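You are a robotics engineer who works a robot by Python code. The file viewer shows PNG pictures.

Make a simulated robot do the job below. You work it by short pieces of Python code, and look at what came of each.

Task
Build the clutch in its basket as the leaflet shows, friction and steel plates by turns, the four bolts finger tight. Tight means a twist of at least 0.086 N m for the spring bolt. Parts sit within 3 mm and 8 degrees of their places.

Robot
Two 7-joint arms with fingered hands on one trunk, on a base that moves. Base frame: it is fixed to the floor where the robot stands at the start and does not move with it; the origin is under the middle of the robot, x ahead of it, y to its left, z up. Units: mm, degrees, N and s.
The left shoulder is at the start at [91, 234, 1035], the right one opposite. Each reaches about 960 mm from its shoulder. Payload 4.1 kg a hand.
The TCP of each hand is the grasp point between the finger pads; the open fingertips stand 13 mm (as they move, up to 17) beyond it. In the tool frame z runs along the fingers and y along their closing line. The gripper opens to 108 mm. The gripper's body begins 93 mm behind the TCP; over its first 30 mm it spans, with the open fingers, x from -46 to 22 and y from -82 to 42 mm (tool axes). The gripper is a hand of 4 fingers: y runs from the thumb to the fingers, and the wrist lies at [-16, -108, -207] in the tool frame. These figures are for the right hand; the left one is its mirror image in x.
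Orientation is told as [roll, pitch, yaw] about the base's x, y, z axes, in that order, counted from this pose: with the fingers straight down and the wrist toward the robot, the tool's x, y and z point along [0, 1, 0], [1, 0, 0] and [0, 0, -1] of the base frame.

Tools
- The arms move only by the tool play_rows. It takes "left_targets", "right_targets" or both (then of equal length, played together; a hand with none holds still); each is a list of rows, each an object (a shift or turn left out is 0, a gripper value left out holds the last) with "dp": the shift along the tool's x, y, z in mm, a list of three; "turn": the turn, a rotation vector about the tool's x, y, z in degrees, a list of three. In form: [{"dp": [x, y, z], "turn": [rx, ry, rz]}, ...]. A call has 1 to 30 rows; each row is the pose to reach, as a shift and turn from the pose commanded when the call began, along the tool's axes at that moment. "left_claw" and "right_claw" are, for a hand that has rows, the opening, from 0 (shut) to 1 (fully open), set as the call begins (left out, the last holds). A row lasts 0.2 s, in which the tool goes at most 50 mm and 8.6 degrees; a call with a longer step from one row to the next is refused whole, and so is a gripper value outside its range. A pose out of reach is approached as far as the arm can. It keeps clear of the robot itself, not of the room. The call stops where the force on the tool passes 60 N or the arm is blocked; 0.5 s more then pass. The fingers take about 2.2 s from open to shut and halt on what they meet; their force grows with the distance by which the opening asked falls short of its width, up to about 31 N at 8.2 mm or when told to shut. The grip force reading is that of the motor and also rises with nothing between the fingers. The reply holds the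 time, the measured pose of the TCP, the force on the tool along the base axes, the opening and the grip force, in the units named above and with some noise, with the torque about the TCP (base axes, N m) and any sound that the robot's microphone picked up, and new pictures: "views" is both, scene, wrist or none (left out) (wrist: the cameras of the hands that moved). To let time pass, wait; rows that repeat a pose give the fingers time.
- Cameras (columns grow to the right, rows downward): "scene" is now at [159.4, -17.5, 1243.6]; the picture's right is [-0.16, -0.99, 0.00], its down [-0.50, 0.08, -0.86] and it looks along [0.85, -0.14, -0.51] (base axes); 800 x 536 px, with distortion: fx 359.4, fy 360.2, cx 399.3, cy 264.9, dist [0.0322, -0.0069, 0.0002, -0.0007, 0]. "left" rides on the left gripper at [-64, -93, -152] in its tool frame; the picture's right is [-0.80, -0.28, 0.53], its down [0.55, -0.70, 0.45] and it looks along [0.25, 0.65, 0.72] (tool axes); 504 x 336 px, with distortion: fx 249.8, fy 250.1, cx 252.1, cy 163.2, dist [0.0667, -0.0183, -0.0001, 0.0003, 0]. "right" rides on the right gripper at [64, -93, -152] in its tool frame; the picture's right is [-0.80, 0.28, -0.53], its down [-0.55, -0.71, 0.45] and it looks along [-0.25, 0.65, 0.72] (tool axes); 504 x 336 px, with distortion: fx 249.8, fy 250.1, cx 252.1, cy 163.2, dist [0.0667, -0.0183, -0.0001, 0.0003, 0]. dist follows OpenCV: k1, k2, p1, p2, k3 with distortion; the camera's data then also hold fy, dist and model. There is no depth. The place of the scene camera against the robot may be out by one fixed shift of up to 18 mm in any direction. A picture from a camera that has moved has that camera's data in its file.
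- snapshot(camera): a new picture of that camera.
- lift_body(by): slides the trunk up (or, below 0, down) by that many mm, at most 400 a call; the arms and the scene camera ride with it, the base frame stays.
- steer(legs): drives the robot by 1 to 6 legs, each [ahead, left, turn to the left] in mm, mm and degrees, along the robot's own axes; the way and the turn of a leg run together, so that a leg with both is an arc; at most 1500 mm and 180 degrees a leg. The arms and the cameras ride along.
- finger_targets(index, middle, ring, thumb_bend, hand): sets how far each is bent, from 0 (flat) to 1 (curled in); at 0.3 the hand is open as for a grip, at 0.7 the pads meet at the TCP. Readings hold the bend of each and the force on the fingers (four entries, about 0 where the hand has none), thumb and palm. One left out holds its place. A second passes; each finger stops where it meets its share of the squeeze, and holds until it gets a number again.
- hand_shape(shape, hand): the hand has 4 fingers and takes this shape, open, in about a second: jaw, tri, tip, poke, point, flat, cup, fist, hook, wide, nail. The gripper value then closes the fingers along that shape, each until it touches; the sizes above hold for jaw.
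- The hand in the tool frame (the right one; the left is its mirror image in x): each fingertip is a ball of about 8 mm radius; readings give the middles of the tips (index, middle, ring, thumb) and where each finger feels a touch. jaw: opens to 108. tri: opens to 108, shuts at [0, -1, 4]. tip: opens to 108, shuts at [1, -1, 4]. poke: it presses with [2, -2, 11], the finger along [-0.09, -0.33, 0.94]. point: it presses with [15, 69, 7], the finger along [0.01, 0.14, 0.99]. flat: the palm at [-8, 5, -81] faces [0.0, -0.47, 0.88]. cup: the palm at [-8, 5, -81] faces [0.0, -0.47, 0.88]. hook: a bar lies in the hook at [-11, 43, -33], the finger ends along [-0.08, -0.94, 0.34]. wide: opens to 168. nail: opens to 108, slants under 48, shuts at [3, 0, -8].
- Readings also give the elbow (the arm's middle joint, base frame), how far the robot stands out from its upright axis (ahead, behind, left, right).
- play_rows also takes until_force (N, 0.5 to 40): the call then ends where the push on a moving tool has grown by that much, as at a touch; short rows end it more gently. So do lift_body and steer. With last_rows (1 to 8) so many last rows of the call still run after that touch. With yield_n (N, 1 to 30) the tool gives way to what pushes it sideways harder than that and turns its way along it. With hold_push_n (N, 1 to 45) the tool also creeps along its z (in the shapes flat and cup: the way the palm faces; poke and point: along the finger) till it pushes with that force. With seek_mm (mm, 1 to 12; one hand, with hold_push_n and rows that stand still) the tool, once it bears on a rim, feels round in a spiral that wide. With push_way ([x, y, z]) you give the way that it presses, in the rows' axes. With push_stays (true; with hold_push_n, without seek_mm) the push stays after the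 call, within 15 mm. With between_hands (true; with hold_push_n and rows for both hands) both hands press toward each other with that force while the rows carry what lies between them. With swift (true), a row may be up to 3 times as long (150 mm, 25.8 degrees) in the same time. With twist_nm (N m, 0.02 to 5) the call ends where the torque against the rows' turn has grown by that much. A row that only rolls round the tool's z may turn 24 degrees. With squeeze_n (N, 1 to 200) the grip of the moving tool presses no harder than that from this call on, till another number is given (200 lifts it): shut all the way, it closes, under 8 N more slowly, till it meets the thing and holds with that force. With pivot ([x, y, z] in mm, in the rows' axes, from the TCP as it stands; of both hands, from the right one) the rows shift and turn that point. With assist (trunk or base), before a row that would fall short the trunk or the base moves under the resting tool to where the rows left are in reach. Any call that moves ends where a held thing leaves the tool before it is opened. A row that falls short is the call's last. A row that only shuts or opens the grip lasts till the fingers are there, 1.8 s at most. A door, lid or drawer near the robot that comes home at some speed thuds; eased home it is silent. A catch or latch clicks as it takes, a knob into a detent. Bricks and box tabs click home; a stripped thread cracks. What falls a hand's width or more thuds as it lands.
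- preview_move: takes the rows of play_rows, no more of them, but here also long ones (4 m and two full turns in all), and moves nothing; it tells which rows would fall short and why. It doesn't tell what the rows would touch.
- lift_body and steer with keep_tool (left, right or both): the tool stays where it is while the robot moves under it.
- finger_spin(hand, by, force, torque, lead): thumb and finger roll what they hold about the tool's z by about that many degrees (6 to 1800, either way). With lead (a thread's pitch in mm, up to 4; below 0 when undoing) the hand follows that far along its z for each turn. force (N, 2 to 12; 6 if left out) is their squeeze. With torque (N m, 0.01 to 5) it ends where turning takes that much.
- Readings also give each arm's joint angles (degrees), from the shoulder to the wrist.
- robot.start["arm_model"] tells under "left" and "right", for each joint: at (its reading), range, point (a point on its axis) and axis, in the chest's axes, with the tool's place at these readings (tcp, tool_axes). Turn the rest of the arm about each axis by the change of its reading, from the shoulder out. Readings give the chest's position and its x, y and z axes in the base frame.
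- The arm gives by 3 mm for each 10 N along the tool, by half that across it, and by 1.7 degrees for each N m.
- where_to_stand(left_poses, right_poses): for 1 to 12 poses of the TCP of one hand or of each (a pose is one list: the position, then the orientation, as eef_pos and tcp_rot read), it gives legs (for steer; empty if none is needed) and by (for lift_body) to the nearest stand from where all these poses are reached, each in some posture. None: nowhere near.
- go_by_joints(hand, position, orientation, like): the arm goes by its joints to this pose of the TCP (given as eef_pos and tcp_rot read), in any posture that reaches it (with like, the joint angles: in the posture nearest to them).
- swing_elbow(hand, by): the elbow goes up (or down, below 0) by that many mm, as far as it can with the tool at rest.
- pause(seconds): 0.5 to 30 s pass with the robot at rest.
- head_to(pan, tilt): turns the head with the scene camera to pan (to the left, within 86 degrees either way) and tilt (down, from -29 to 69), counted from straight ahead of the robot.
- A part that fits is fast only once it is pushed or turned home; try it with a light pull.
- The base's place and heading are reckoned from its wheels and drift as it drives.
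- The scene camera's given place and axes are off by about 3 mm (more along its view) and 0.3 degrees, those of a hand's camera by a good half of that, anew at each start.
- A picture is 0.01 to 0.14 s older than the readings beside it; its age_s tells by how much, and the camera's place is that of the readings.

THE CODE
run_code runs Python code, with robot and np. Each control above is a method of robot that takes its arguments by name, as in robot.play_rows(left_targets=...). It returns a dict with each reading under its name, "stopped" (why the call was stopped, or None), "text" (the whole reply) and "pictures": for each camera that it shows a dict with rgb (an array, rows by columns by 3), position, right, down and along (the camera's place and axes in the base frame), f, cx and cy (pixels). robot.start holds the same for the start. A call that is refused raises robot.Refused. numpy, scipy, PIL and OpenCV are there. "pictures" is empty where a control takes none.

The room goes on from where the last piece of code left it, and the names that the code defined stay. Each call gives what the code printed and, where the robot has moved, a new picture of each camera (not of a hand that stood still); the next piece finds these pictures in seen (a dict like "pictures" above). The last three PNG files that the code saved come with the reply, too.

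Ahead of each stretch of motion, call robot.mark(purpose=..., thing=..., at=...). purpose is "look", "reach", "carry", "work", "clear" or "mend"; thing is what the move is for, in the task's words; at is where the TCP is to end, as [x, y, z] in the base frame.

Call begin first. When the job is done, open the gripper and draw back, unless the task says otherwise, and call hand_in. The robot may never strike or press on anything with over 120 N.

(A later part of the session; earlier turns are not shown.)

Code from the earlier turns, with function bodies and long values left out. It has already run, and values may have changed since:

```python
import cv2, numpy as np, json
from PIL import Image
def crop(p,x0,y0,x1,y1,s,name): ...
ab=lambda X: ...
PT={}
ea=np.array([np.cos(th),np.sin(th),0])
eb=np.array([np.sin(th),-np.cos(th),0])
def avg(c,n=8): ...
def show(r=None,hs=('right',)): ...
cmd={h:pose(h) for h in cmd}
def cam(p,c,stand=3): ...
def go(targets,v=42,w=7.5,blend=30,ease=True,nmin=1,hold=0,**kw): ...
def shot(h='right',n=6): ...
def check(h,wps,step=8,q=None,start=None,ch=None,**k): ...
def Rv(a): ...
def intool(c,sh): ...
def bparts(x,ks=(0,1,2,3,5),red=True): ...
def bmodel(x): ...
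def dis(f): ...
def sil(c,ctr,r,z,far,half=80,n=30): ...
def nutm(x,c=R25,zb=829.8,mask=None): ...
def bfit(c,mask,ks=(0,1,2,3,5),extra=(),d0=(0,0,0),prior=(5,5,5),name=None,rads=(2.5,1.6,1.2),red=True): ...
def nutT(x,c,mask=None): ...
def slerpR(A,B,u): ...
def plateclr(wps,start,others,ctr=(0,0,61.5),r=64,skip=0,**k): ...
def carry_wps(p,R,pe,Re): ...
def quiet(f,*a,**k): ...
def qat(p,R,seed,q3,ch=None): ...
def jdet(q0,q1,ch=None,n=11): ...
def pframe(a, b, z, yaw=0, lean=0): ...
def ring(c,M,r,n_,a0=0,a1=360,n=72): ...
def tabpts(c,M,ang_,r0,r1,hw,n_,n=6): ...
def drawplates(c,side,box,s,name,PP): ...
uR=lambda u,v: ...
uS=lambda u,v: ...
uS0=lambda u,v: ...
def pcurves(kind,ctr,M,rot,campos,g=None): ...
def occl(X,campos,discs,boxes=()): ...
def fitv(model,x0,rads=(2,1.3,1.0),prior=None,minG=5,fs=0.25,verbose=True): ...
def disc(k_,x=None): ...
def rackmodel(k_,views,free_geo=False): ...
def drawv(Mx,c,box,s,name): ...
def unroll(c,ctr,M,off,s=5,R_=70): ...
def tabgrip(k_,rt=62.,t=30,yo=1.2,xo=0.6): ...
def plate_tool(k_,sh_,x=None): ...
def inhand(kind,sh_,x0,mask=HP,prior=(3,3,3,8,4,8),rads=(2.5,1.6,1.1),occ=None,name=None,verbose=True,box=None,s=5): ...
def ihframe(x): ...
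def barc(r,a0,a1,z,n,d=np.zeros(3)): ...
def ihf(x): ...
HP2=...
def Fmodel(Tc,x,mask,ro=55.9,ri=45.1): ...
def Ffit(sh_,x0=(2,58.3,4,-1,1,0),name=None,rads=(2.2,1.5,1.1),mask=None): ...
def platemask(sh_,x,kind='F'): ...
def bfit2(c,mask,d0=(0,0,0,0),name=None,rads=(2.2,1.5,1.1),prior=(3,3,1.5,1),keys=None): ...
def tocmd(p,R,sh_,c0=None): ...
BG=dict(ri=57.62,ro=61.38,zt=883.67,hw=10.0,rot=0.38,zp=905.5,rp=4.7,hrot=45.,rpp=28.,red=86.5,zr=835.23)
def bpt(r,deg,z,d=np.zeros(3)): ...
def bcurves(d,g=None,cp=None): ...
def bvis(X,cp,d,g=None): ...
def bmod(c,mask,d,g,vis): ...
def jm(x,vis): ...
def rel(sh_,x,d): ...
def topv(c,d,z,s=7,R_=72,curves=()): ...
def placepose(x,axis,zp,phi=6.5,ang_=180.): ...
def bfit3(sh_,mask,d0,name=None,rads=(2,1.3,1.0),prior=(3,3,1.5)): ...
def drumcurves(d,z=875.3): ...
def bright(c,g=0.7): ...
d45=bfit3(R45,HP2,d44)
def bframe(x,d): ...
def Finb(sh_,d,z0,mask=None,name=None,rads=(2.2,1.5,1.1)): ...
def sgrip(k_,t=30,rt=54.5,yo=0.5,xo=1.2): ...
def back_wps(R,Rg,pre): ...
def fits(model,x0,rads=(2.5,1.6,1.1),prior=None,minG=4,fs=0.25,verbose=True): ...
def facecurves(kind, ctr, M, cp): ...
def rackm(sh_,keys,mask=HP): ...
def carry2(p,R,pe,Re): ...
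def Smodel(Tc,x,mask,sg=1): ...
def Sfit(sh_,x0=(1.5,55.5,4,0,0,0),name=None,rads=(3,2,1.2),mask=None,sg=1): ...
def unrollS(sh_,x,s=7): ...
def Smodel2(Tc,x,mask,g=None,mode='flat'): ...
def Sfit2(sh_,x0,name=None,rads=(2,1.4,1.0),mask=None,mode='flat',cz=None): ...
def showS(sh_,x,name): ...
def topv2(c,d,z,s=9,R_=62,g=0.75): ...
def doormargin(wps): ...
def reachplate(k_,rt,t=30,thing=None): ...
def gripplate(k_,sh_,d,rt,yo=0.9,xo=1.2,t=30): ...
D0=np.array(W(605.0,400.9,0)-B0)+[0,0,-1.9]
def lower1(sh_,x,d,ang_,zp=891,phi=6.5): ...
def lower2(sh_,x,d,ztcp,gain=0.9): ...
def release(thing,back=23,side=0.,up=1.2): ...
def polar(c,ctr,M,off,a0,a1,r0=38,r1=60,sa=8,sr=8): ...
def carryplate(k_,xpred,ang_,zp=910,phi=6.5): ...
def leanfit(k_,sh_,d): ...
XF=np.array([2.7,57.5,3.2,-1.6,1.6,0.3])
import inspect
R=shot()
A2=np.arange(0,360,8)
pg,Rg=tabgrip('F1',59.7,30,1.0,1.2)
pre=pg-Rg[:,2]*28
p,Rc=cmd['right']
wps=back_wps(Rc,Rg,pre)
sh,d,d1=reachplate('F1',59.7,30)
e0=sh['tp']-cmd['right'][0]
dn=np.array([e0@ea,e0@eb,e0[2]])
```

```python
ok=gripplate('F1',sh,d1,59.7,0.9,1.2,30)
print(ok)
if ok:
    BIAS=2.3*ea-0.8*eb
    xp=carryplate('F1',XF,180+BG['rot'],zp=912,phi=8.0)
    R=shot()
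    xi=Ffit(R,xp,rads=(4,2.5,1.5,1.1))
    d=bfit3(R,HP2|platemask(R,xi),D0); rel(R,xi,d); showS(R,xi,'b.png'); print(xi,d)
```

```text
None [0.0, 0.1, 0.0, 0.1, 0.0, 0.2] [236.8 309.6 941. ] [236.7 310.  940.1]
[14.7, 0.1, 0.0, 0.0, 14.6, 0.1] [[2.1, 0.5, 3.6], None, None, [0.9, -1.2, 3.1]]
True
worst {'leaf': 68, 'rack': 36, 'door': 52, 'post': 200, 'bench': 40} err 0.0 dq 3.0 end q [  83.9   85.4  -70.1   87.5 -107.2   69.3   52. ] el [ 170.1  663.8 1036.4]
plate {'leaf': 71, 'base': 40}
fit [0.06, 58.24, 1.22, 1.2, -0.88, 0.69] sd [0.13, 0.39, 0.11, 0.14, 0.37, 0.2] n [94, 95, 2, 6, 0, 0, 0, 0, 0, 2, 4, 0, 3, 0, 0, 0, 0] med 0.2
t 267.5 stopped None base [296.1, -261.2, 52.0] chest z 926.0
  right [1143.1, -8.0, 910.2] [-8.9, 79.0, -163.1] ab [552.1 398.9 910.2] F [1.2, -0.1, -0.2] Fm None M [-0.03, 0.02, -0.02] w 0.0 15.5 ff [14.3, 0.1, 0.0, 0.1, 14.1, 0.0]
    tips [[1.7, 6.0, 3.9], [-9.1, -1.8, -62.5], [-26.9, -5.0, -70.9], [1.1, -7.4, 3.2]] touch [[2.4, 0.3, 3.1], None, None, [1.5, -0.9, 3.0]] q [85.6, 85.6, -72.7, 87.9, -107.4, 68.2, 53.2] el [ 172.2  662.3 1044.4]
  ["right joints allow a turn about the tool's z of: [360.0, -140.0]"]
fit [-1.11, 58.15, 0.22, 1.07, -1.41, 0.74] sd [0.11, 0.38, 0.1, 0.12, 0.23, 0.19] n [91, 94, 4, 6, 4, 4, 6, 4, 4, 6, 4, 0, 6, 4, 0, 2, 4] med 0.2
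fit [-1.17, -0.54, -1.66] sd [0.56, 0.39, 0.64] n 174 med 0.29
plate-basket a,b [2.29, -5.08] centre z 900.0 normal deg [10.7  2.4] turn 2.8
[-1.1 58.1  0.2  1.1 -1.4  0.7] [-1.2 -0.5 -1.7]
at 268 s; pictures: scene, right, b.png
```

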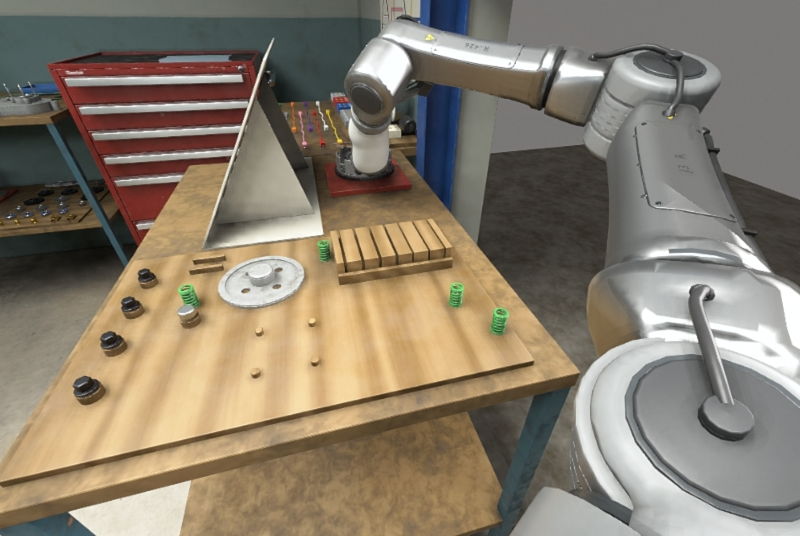

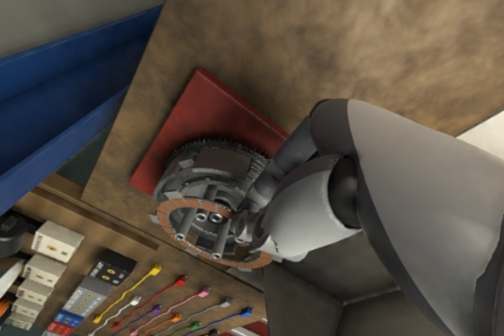

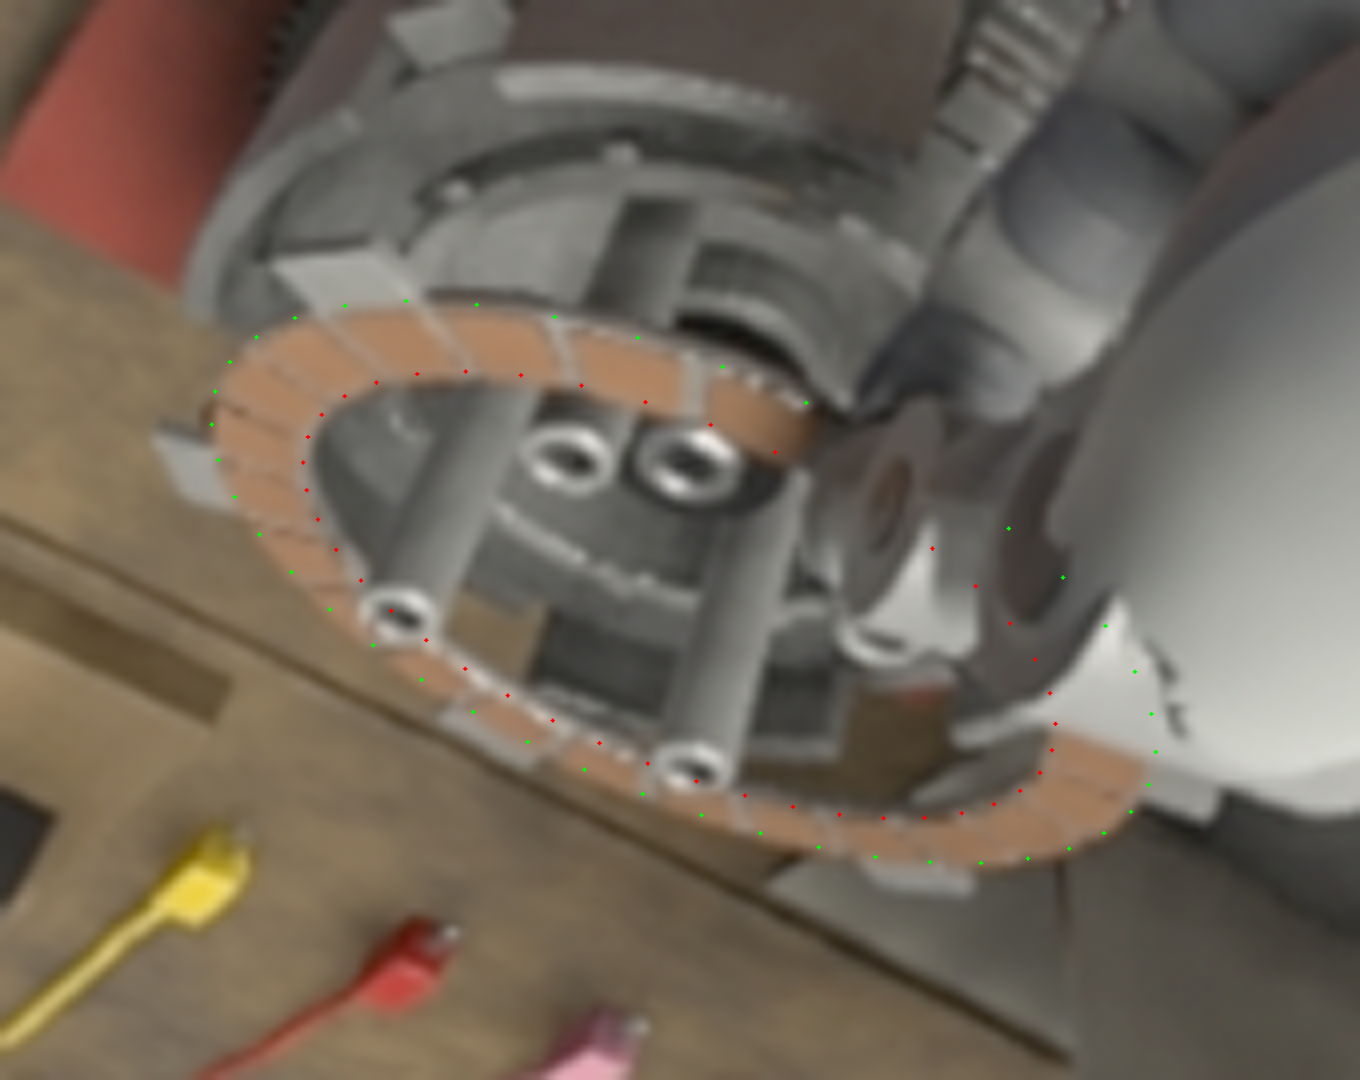

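```python
lower1(R,xi,d,180+BG['rot'],zp=897,phi=7.3)
R=shot(); xi2=Ffit(R,xi,rads=(3,2,1.4,1.1))
d=bfit3(R,HP2|platemask(R,xi2),D0); rel(R,xi2,d); showS(R,xi2,'b.png'); print(xi2,d)
```

```text
t 269.6 stopped None base [296.1, -261.2, 52.0] chest z 926.0
  right [1141.9, -9.9, 897.1] [5.4, 82.5, -151.3] ab [550.2 400.2 897.1] F [-0.5, 0.0, -0.5] Fm None M [0.02, -0.01, 0.04] w 0.0 16.4 ff [14.4, 0.1, 0.0, 0.0, 14.2, 0.0]
    tips [[1.7, 6.0, 3.9], [-9.1, -1.8, -62.5], [-26.9, -5.0, -70.9], [1.1, -7.4, 3.2]] touch [[2.5, 0.9, 3.4], None, None, [0.5, -1.1, 3.0]] q [84.9, 85.0, -73.8, 91.2, -114.5, 68.9, 59.5] el [ 172.9  656.9 1041.2]
  ["right joints allow a turn about the tool's z of: [80.0, -140.0]"]
fit [-1.36, 58.7, -0.01, 1.14, -1.81, 0.86] sd [0.1, 0.33, 0.1, 0.11, 0.27, 0.18] n [86, 88, 4, 6, 4, 4, 6, 4, 4, 6, 1, 1, 6, 4, 0, 2, 4] med 0.11
fit [-2.71, -0.69, -1.33] sd [0.79, 0.51, 0.64] n 163 med 0.36
plate-basket a,b [3.67, -0.7] centre z 889.0 normal deg [7.5 0.4] turn 0.6
[-1.4 58.7 -0.   1.1 -1.8  0.9] [-2.7 -0.7 -1.3]
at 270 s; pictures: scene, right, b.png
```

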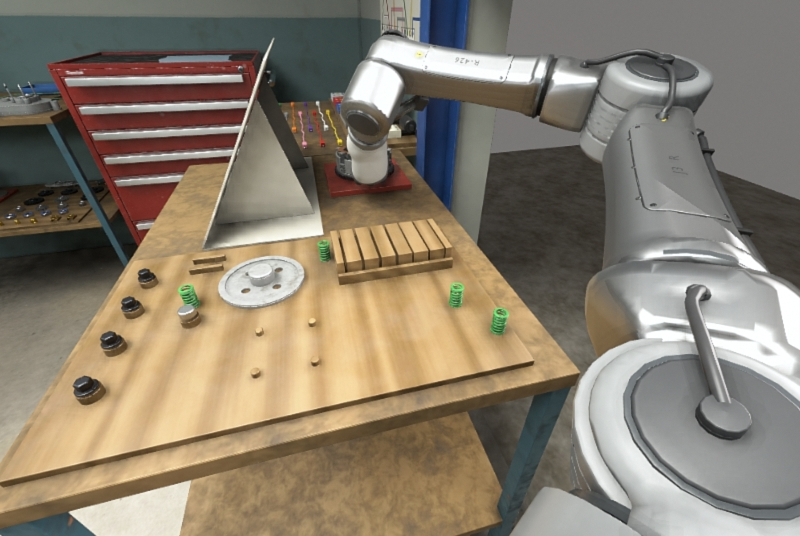

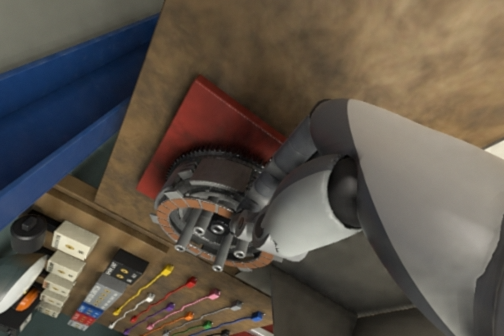

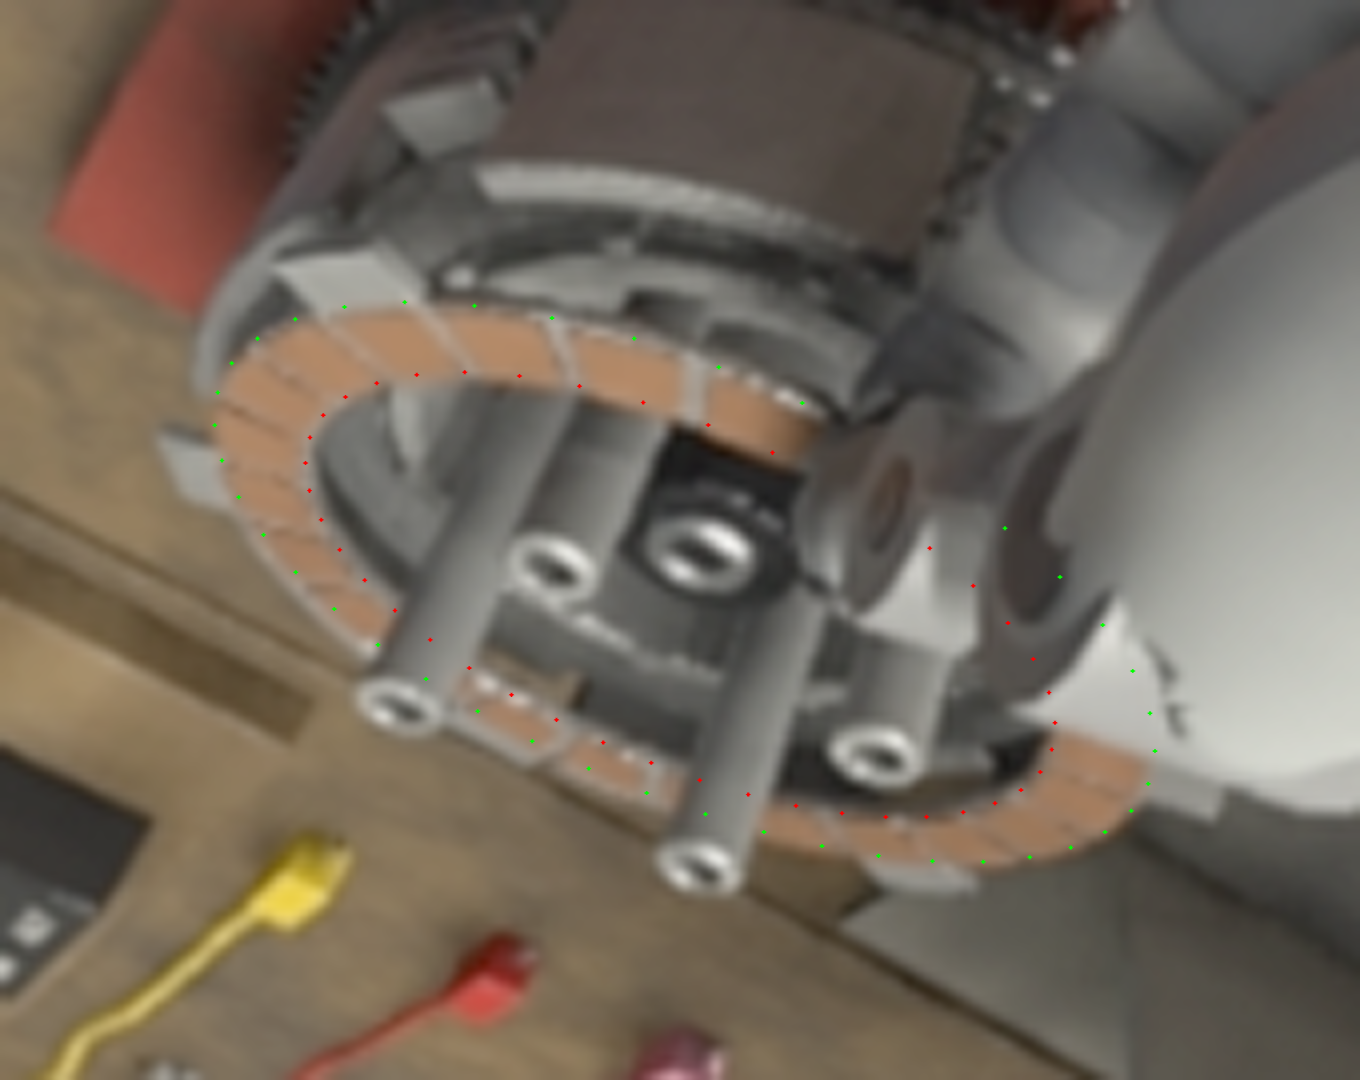

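```python
lower2(R,xi2,d,891.0,gain=0.9)
R=shot(); xi3=Ffit(R,xi2,rads=(3,2,1.4,1.1))
d=bfit3(R,HP2|platemask(R,xi3),D0); rel(R,xi3,d); showS(R,xi3,'b.png'); print(xi3,d)
```

```text
shift [-1.2 -0.1 -6.6]
t 270.7 stopped None base [296.1, -261.2, 52.0] chest z 926.0
  right [1142.1, -11.5, 890.5] [5.5, 82.5, -151.3] ab [549.7 401.7 890.5] F [-0.1, 0.9, -0.1] Fm None M [0.02, 0.0, -0.01] w 0.0 15.8 ff [14.5, 0.0, 0.0, 0.1, 14.2, 0.1]
    tips [[1.7, 6.0, 3.9], [-9.1, -1.8, -62.5], [-26.9, -5.0, -70.9], [1.1, -7.4, 3.2]] touch [[2.2, 0.1, 3.4], None, None, [0.6, -0.6, 2.6]] q [84.4, 85.0, -73.9, 91.6, -114.9, 68.5, 60.1] el [ 172.7  661.  1038.4]
  ["right joints allow a turn about the tool's z of: [80.0, -140.0]"]
fit [-1.31, 58.72, 0.11, 1.13, -1.89, 0.99] sd [0.1, 0.32, 0.1, 0.11, 0.26, 0.17] n [88, 87, 3, 6, 4, 4, 6, 3, 4, 6, 1, 2, 6, 4, 0, 2, 3] med 0.11
fit [-1.4, -0.42, -2.5] sd [0.8, 0.51, 0.63] n 172 med 0.35
plate-basket a,b [2.07, -0.26] centre z 884.2 normal deg [7.4 0.6] turn 0.6
[-1.3 58.7  0.1  1.1 -1.9  1. ] [-1.4 -0.4 -2.5]
at 271 s; pictures: scene, right, b.png
```

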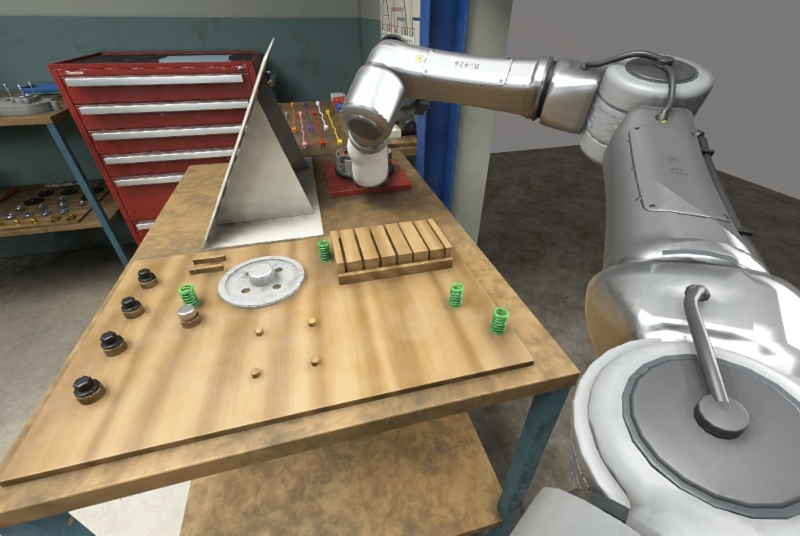

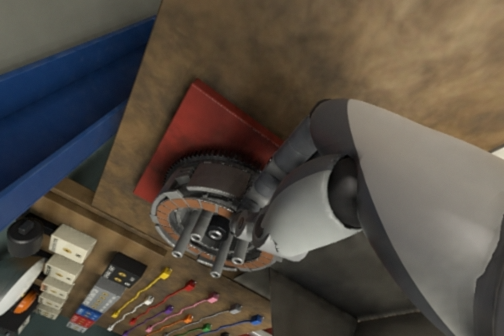

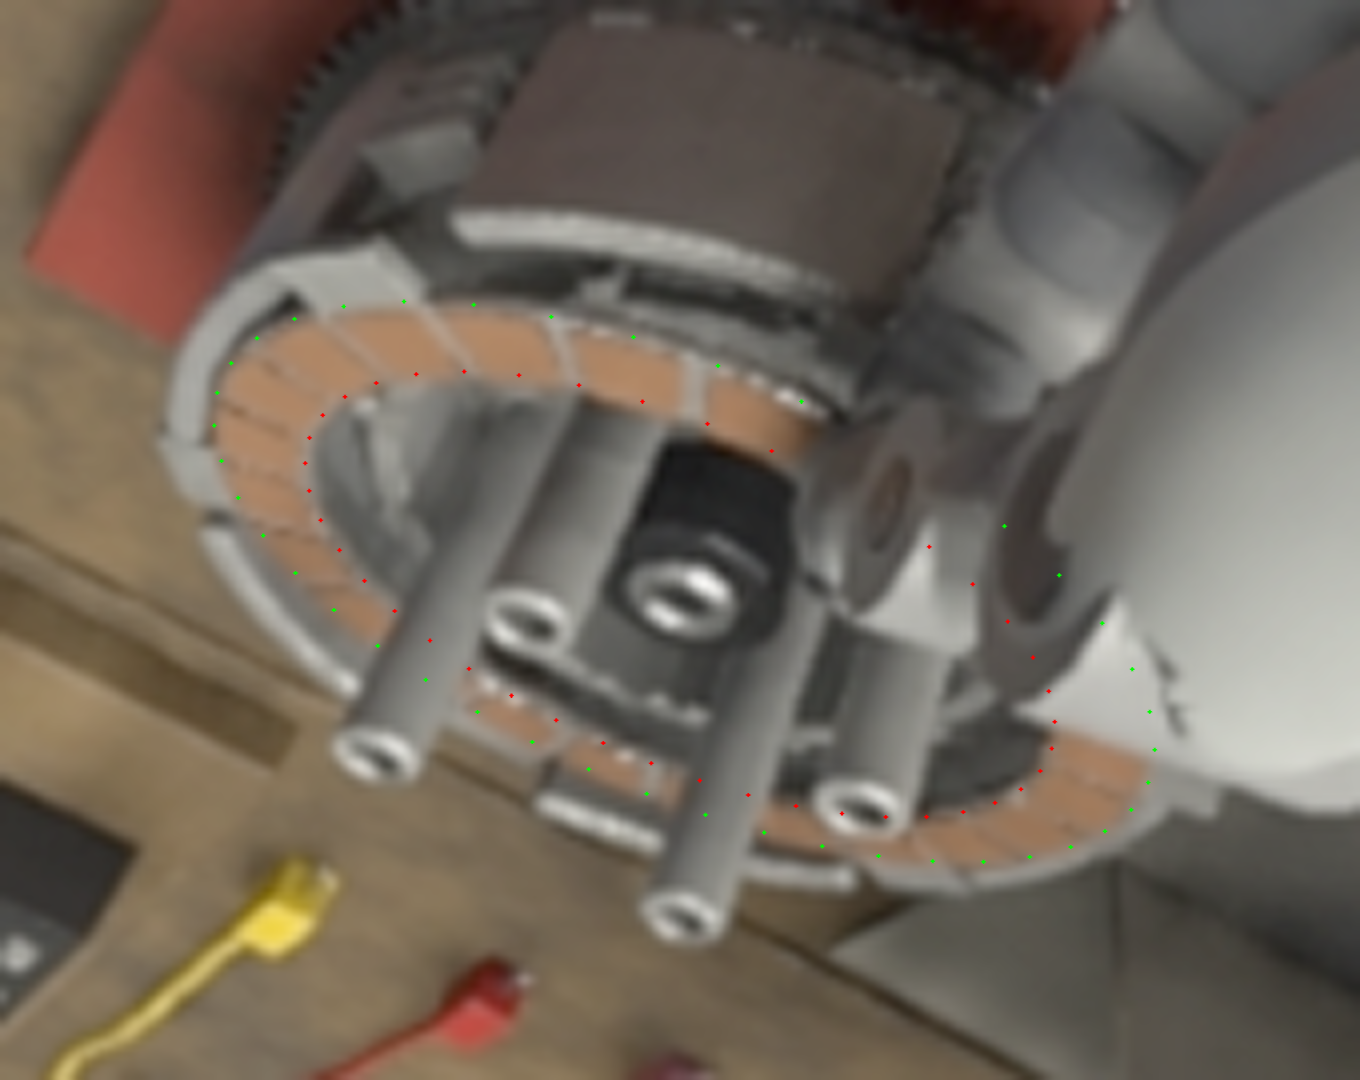

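```python
p,Rc=cmd['right']
go({'right':[(p-[0,0,3.0]-0.3*eb,Rc)]},v=3,ease=False,blend=0,until_force=3); show()
R=shot(); xi3=Ffit(R,xi3,rads=(3,2,1.4,1.1))
d=bfit3(R,HP2|platemask(R,xi3),D0); rel(R,xi3,d); showS(R,xi3,'a.png'); print(xi3,d)
if abs(xi3[5]-0.9)<1.5 and abs(xi3[2])<1.8:
    release('friction plate',back=24,side=0.0,up=1.2)
    R=shot(); d=bfit3(R,HP2,d45); print(d); print(Finb(R,d,876,'b.png'))
```

```text
t 271.6 stopped None base [296.1, -261.2, 52.0] chest z 926.0
  right [1141.7, -11.2, 887.4] [5.5, 82.5, -151.3] ab [549.5 401.3 887.4] F [0.1, -0.8, -0.7] Fm None M [0.01, 0.03, -0.02] w 0.0 15.7 ff [14.8, 0.0, 0.1, 0.0, 14.4, 0.1]
    tips [[1.7, 6.0, 3.9], [-9.1, -1.8, -62.5], [-26.9, -5.0, -70.9], [1.1, -7.4, 3.2]] touch [[1.8, 1.8, 3.9], None, None, [1.5, -1.1, 3.6]] q [84.2, 85.0, -73.9, 91.7, -115.1, 68.3, 60.3] el [ 171.7  661.7 1038.4]
  ["right joints allow a turn about the tool's z of: [80.0, -140.0]"]
fit [-1.4, 58.78, 0.04, 1.16, -1.99, 0.97] sd [0.11, 0.33, 0.1, 0.12, 0.29, 0.18] n [86, 82, 4, 6, 4, 4, 6, 1, 4, 6, 1, 3, 6, 4, 0, 2, 2] med 0.2
fit [-2.15, -0.7, -2.77] sd [0.88, 0.52, 0.59] n 183 med 0.33
plate-basket a,b [2.71, -0.19] centre z 881.0 normal deg [7.5 0.4] turn 0.8
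[-1.4 58.8  0.   1.2 -2.   1. ] [-2.2 -0.7 -2.8]
open [-0.3, -0.3, -0.2] [0.2, 0.0, 0.0, 0.1, 0.1, 0.0] 7.1
out [0.2, -0.1, -0.5] [0.0, 0.0, 0.0, 0.1, 0.0, 0.0] []
t 275.6 stopped None base [296.1, -261.2, 52.0] chest z 926.0
  right [1106.1, -26.8, 951.2] [0.0, 70.2, -155.8] ab [510.6 401.1 951.2] F [-0.6, 0.5, 0.7] Fm None M [0.03, 0.04, 0.02] w 4.4 0.0 ff [0.0, 0.1, 0.1, 0.1, 0.0, 0.0]
    tips [[1.5, 9.7, 4.4], [-10.0, -4.2, -49.9], [-26.4, -8.0, -60.8], [1.1, -10.6, 3.5]] touch None q [90.5, 85.5, -69.6, 86.7, -99.8, 83.0, 49.6] el [ 168.2  658.5 1059.1]
  ["right joints allow a turn about the tool's z of: [90.0, -150.0]"]
fit [-2.43, -0.48, -1.13] sd [0.79, 0.52, 0.91] n 310 med 0.35
[-2.4 -0.5 -1.1]
Traceback (most recent call last):
  File "code184", line 7, in <module>
    R=shot(); d=bfit3(R,HP2,d45); print(d); print(Finb(R,d,876,'b.png'))
                                                  ~~~~^^^^^^^^^^^^^^^^^
  File "code132", line 15, in Finb
    e,n,ok=edges(sh_,X,tang(X),rad,4,wv,mask); E.append((e,n,ok&bvis(X,cp,d)&bvis(X-[0,0,1.5],cp,d)))
           ~~~~~^^^^^^^^^^^^^^^^^^^^^^^^^^^^^
TypeError: string indices must be integers, not 'tuple'
at 276 s; pictures: scene, right, a.png
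```

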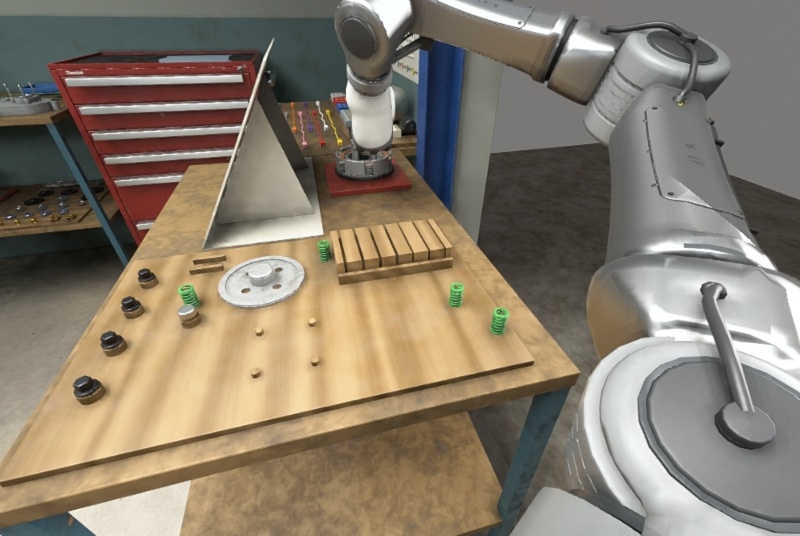

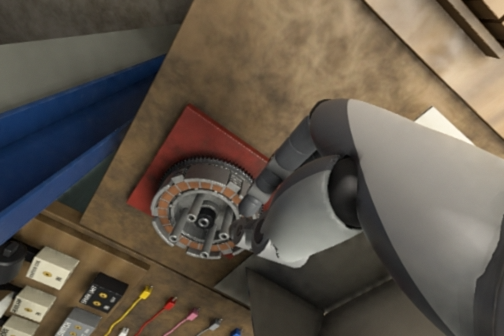

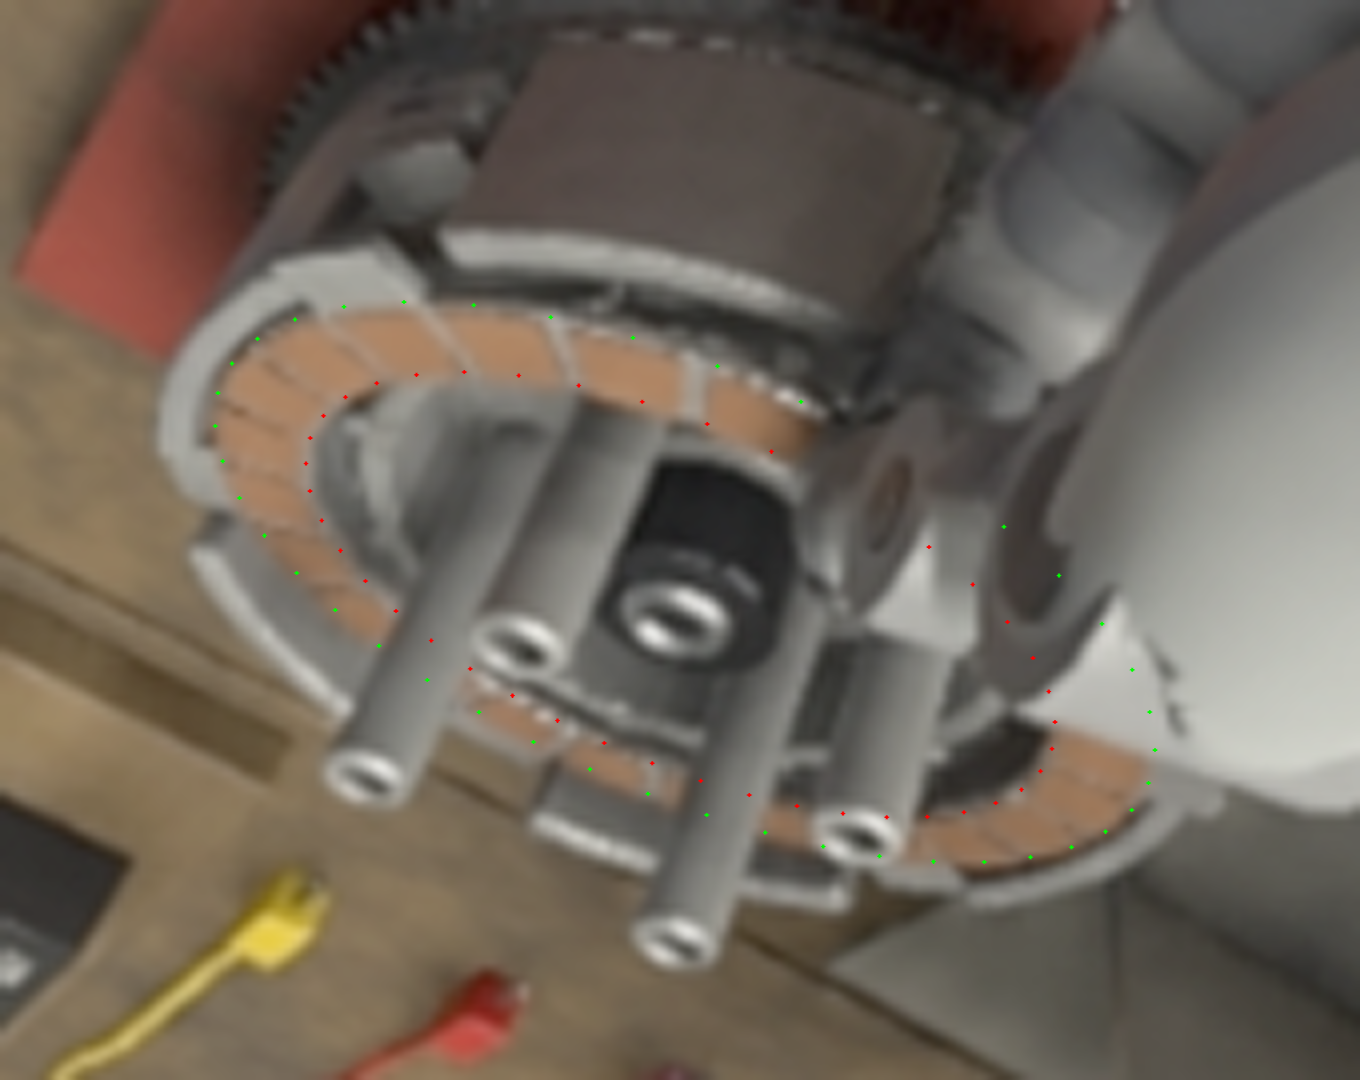

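```python
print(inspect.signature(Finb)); print(Finb(R,d,876,name='b.png'))
S=cam(avg('scene',6),'scene'); Image.fromarray(crop(S,325,135,405,195,14)).save('a.png')
```

```text
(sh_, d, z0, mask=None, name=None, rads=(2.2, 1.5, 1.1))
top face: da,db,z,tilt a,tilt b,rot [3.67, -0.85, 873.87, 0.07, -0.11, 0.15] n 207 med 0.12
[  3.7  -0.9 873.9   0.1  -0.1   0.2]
at 276 s; pictures: b.png, a.png
```

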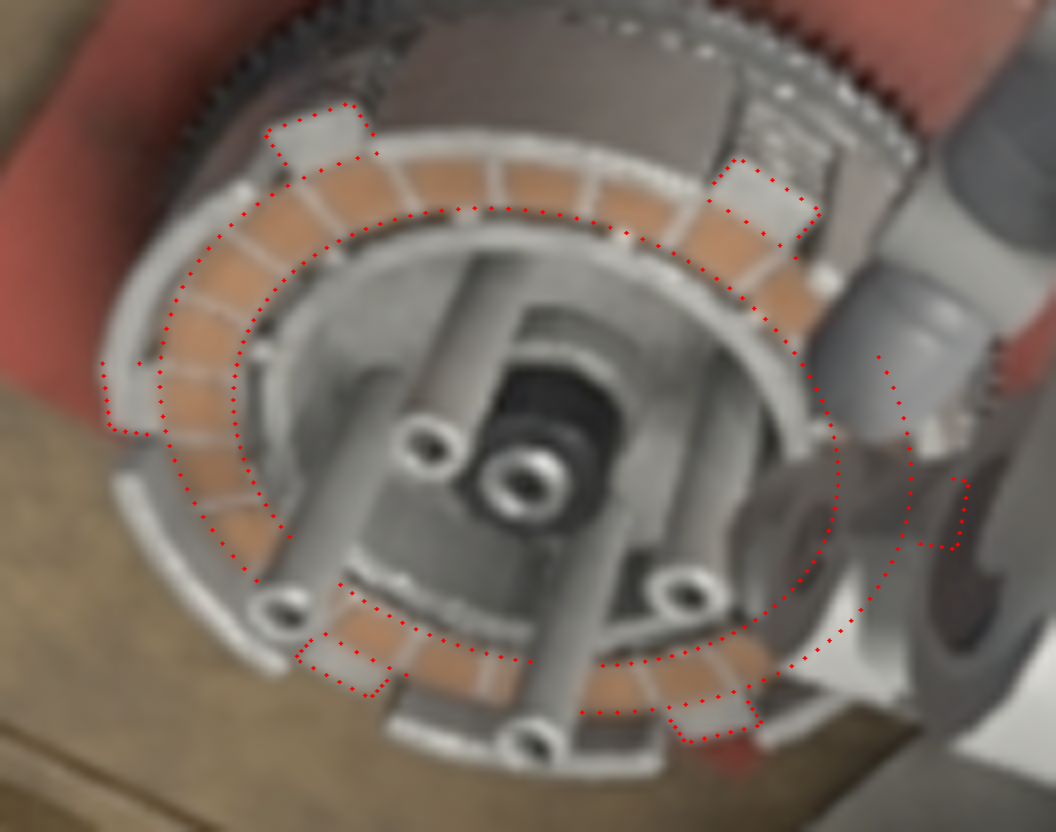

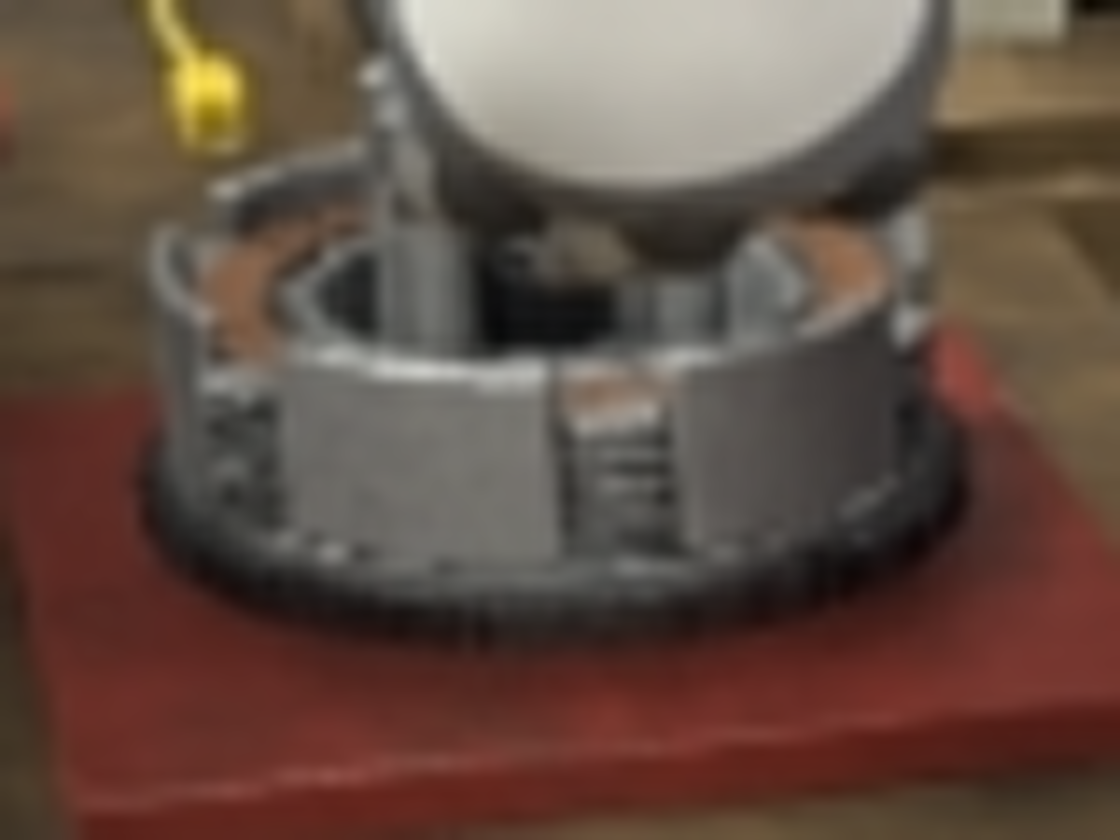

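```python
S=cam(avg('scene',8),'scene'); Image.fromarray(crop(S,60,235,340,415,5)).save('a.png')
L=cam(avg('left',6),'left'); Image.fromarray(crop(L,0,0,504,336,2)).save('b.png')
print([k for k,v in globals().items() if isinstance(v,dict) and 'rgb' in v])
import glob; print(sorted(glob.glob('*.png')))
print(PT)
```

```text
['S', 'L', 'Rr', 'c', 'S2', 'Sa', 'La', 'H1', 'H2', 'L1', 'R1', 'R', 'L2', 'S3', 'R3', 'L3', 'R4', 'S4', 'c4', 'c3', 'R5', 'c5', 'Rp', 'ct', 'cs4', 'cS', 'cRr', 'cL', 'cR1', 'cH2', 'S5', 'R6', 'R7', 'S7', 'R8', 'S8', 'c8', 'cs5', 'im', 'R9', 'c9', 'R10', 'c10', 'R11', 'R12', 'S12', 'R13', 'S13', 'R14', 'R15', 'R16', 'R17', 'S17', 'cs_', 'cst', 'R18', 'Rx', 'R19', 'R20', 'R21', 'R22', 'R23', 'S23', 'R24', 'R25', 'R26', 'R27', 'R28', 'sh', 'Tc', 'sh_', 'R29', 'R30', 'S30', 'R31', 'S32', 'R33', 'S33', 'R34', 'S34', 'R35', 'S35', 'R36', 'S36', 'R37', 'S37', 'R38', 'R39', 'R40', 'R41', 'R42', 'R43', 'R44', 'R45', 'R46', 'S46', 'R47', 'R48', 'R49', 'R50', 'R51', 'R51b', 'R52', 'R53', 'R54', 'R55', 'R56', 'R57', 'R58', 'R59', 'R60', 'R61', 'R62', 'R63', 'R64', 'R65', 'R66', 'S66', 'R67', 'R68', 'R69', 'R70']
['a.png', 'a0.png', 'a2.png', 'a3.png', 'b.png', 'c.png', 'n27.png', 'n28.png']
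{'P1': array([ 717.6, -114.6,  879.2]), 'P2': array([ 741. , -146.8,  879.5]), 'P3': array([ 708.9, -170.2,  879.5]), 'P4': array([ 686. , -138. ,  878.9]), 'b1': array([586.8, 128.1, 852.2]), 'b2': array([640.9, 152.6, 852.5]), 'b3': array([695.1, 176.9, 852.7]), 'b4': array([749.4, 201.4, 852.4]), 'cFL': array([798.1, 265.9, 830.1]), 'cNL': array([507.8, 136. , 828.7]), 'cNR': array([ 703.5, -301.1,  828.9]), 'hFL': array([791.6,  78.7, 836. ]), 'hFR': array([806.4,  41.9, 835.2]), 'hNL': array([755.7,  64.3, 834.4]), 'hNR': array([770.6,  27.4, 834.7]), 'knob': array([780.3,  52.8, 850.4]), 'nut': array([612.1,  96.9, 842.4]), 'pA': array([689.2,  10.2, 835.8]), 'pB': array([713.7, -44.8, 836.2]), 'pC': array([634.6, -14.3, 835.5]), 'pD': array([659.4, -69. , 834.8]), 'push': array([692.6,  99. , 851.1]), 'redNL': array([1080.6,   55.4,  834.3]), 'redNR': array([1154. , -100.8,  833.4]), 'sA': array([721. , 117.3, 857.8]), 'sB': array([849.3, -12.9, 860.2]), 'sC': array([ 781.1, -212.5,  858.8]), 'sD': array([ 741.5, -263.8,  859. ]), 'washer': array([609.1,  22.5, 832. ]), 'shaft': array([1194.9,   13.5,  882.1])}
at 276 s; pictures: a.png, b.png
```

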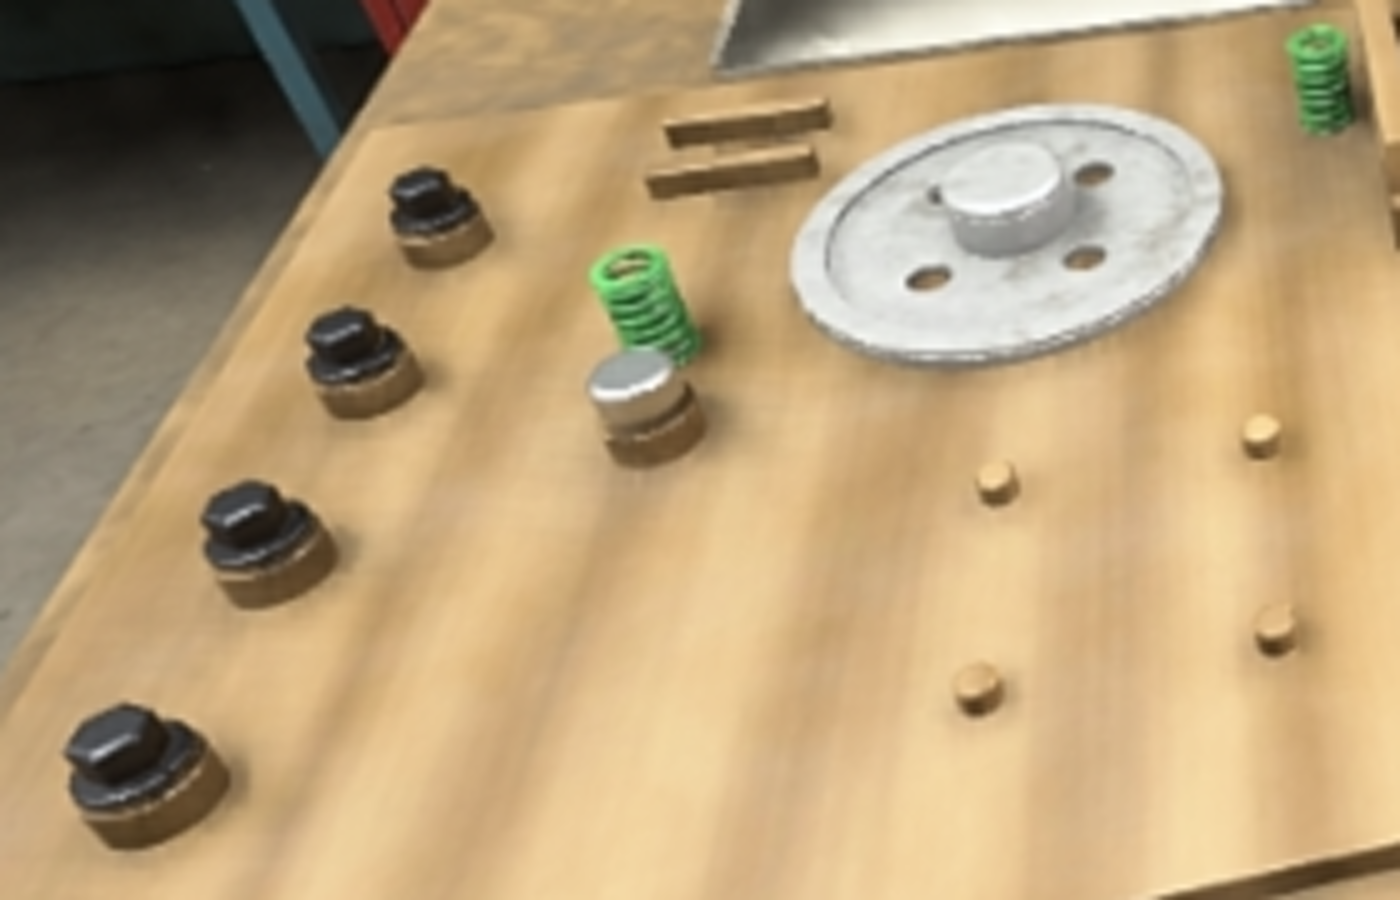

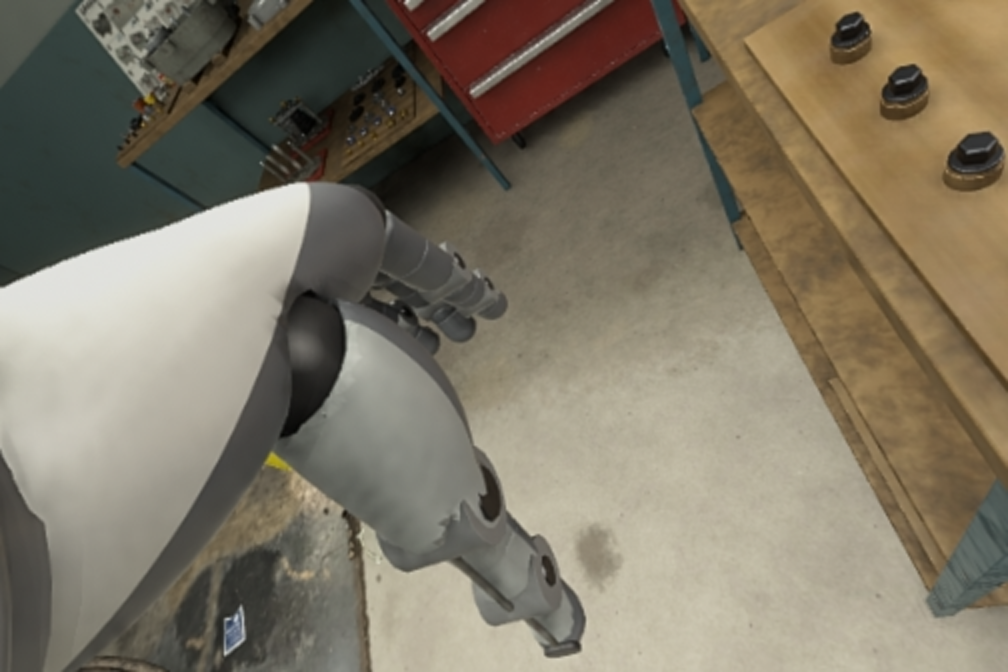

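```python
ims=[]
for k in ['Sa','S2','H1','H2','S3','S4']:
    im_=np.asarray(globals()[k]['rgb']).astype(np.uint8); im_=cv2.resize(im_,(600,402)); cv2.putText(im_,k,(10,25),0,0.9,(255,0,0),2); ims.append(im_)
Image.fromarray(np.vstack([np.hstack(ims[:3]),np.hstack(ims[3:])])).save('a.png')
```

```text
at 276 s; pictures: a.png
```

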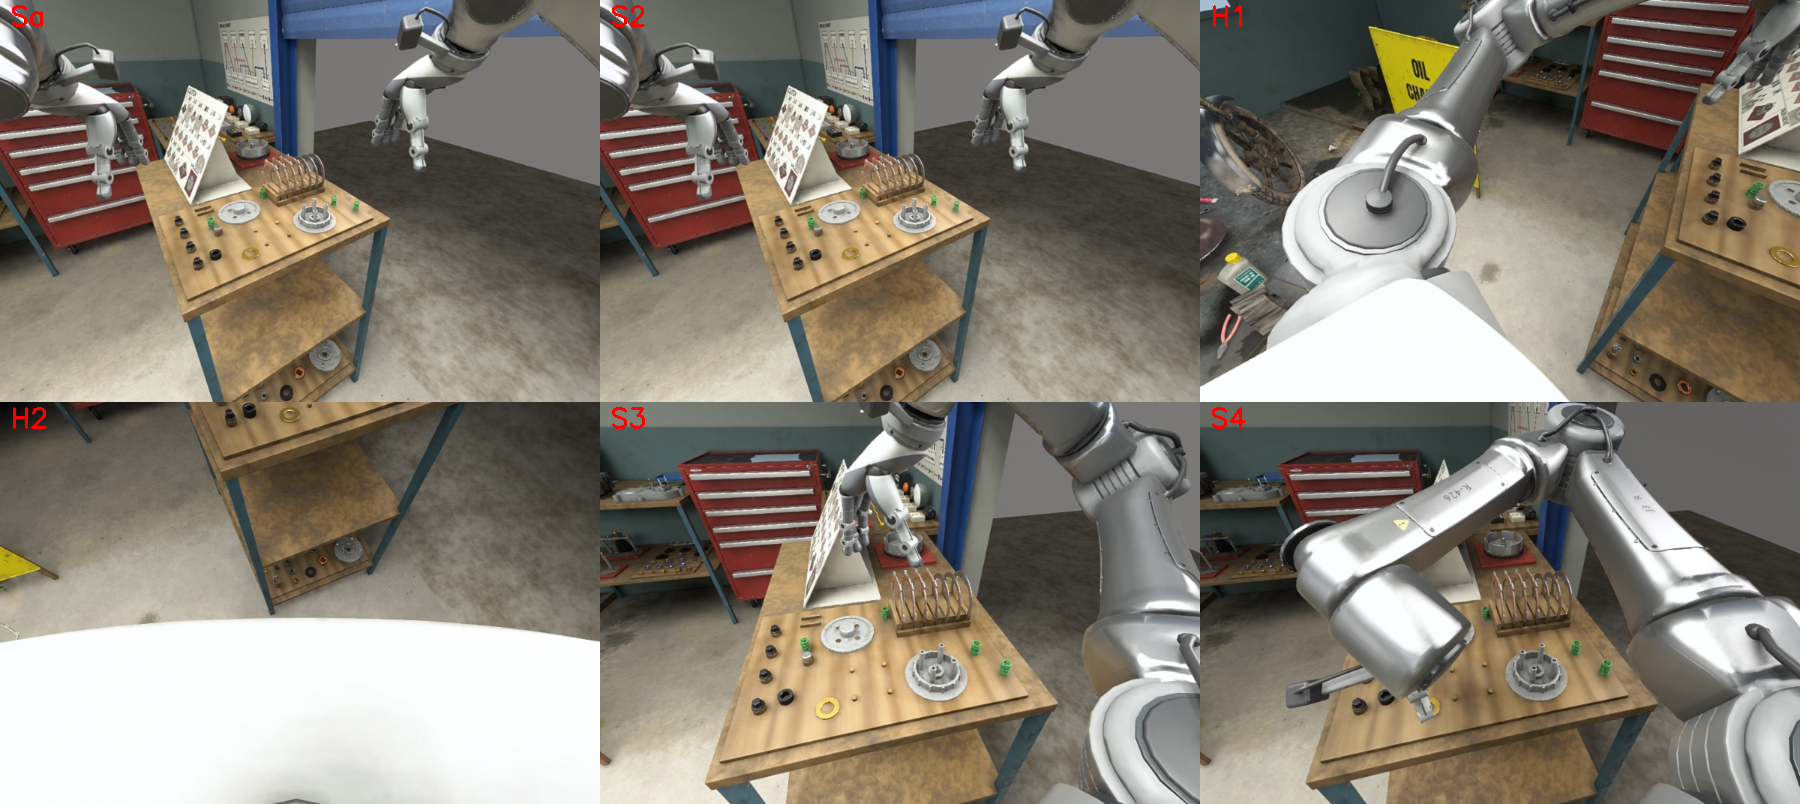

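```python
ims=[]
for k in ['La','L1','L2','L3']:
    im_=np.asarray(globals()[k]['rgb']).astype(np.uint8); im_=cv2.resize(im_,(900,600),interpolation=cv2.INTER_CUBIC); cv2.putText(im_,k,(10,25),0,0.9,(255,0,0),2); ims.append(im_)
Image.fromarray(np.vstack([np.hstack(ims[:2]),np.hstack(ims[2:])])).save('a.png')
```

```text
at 276 s; pictures: a.png
```

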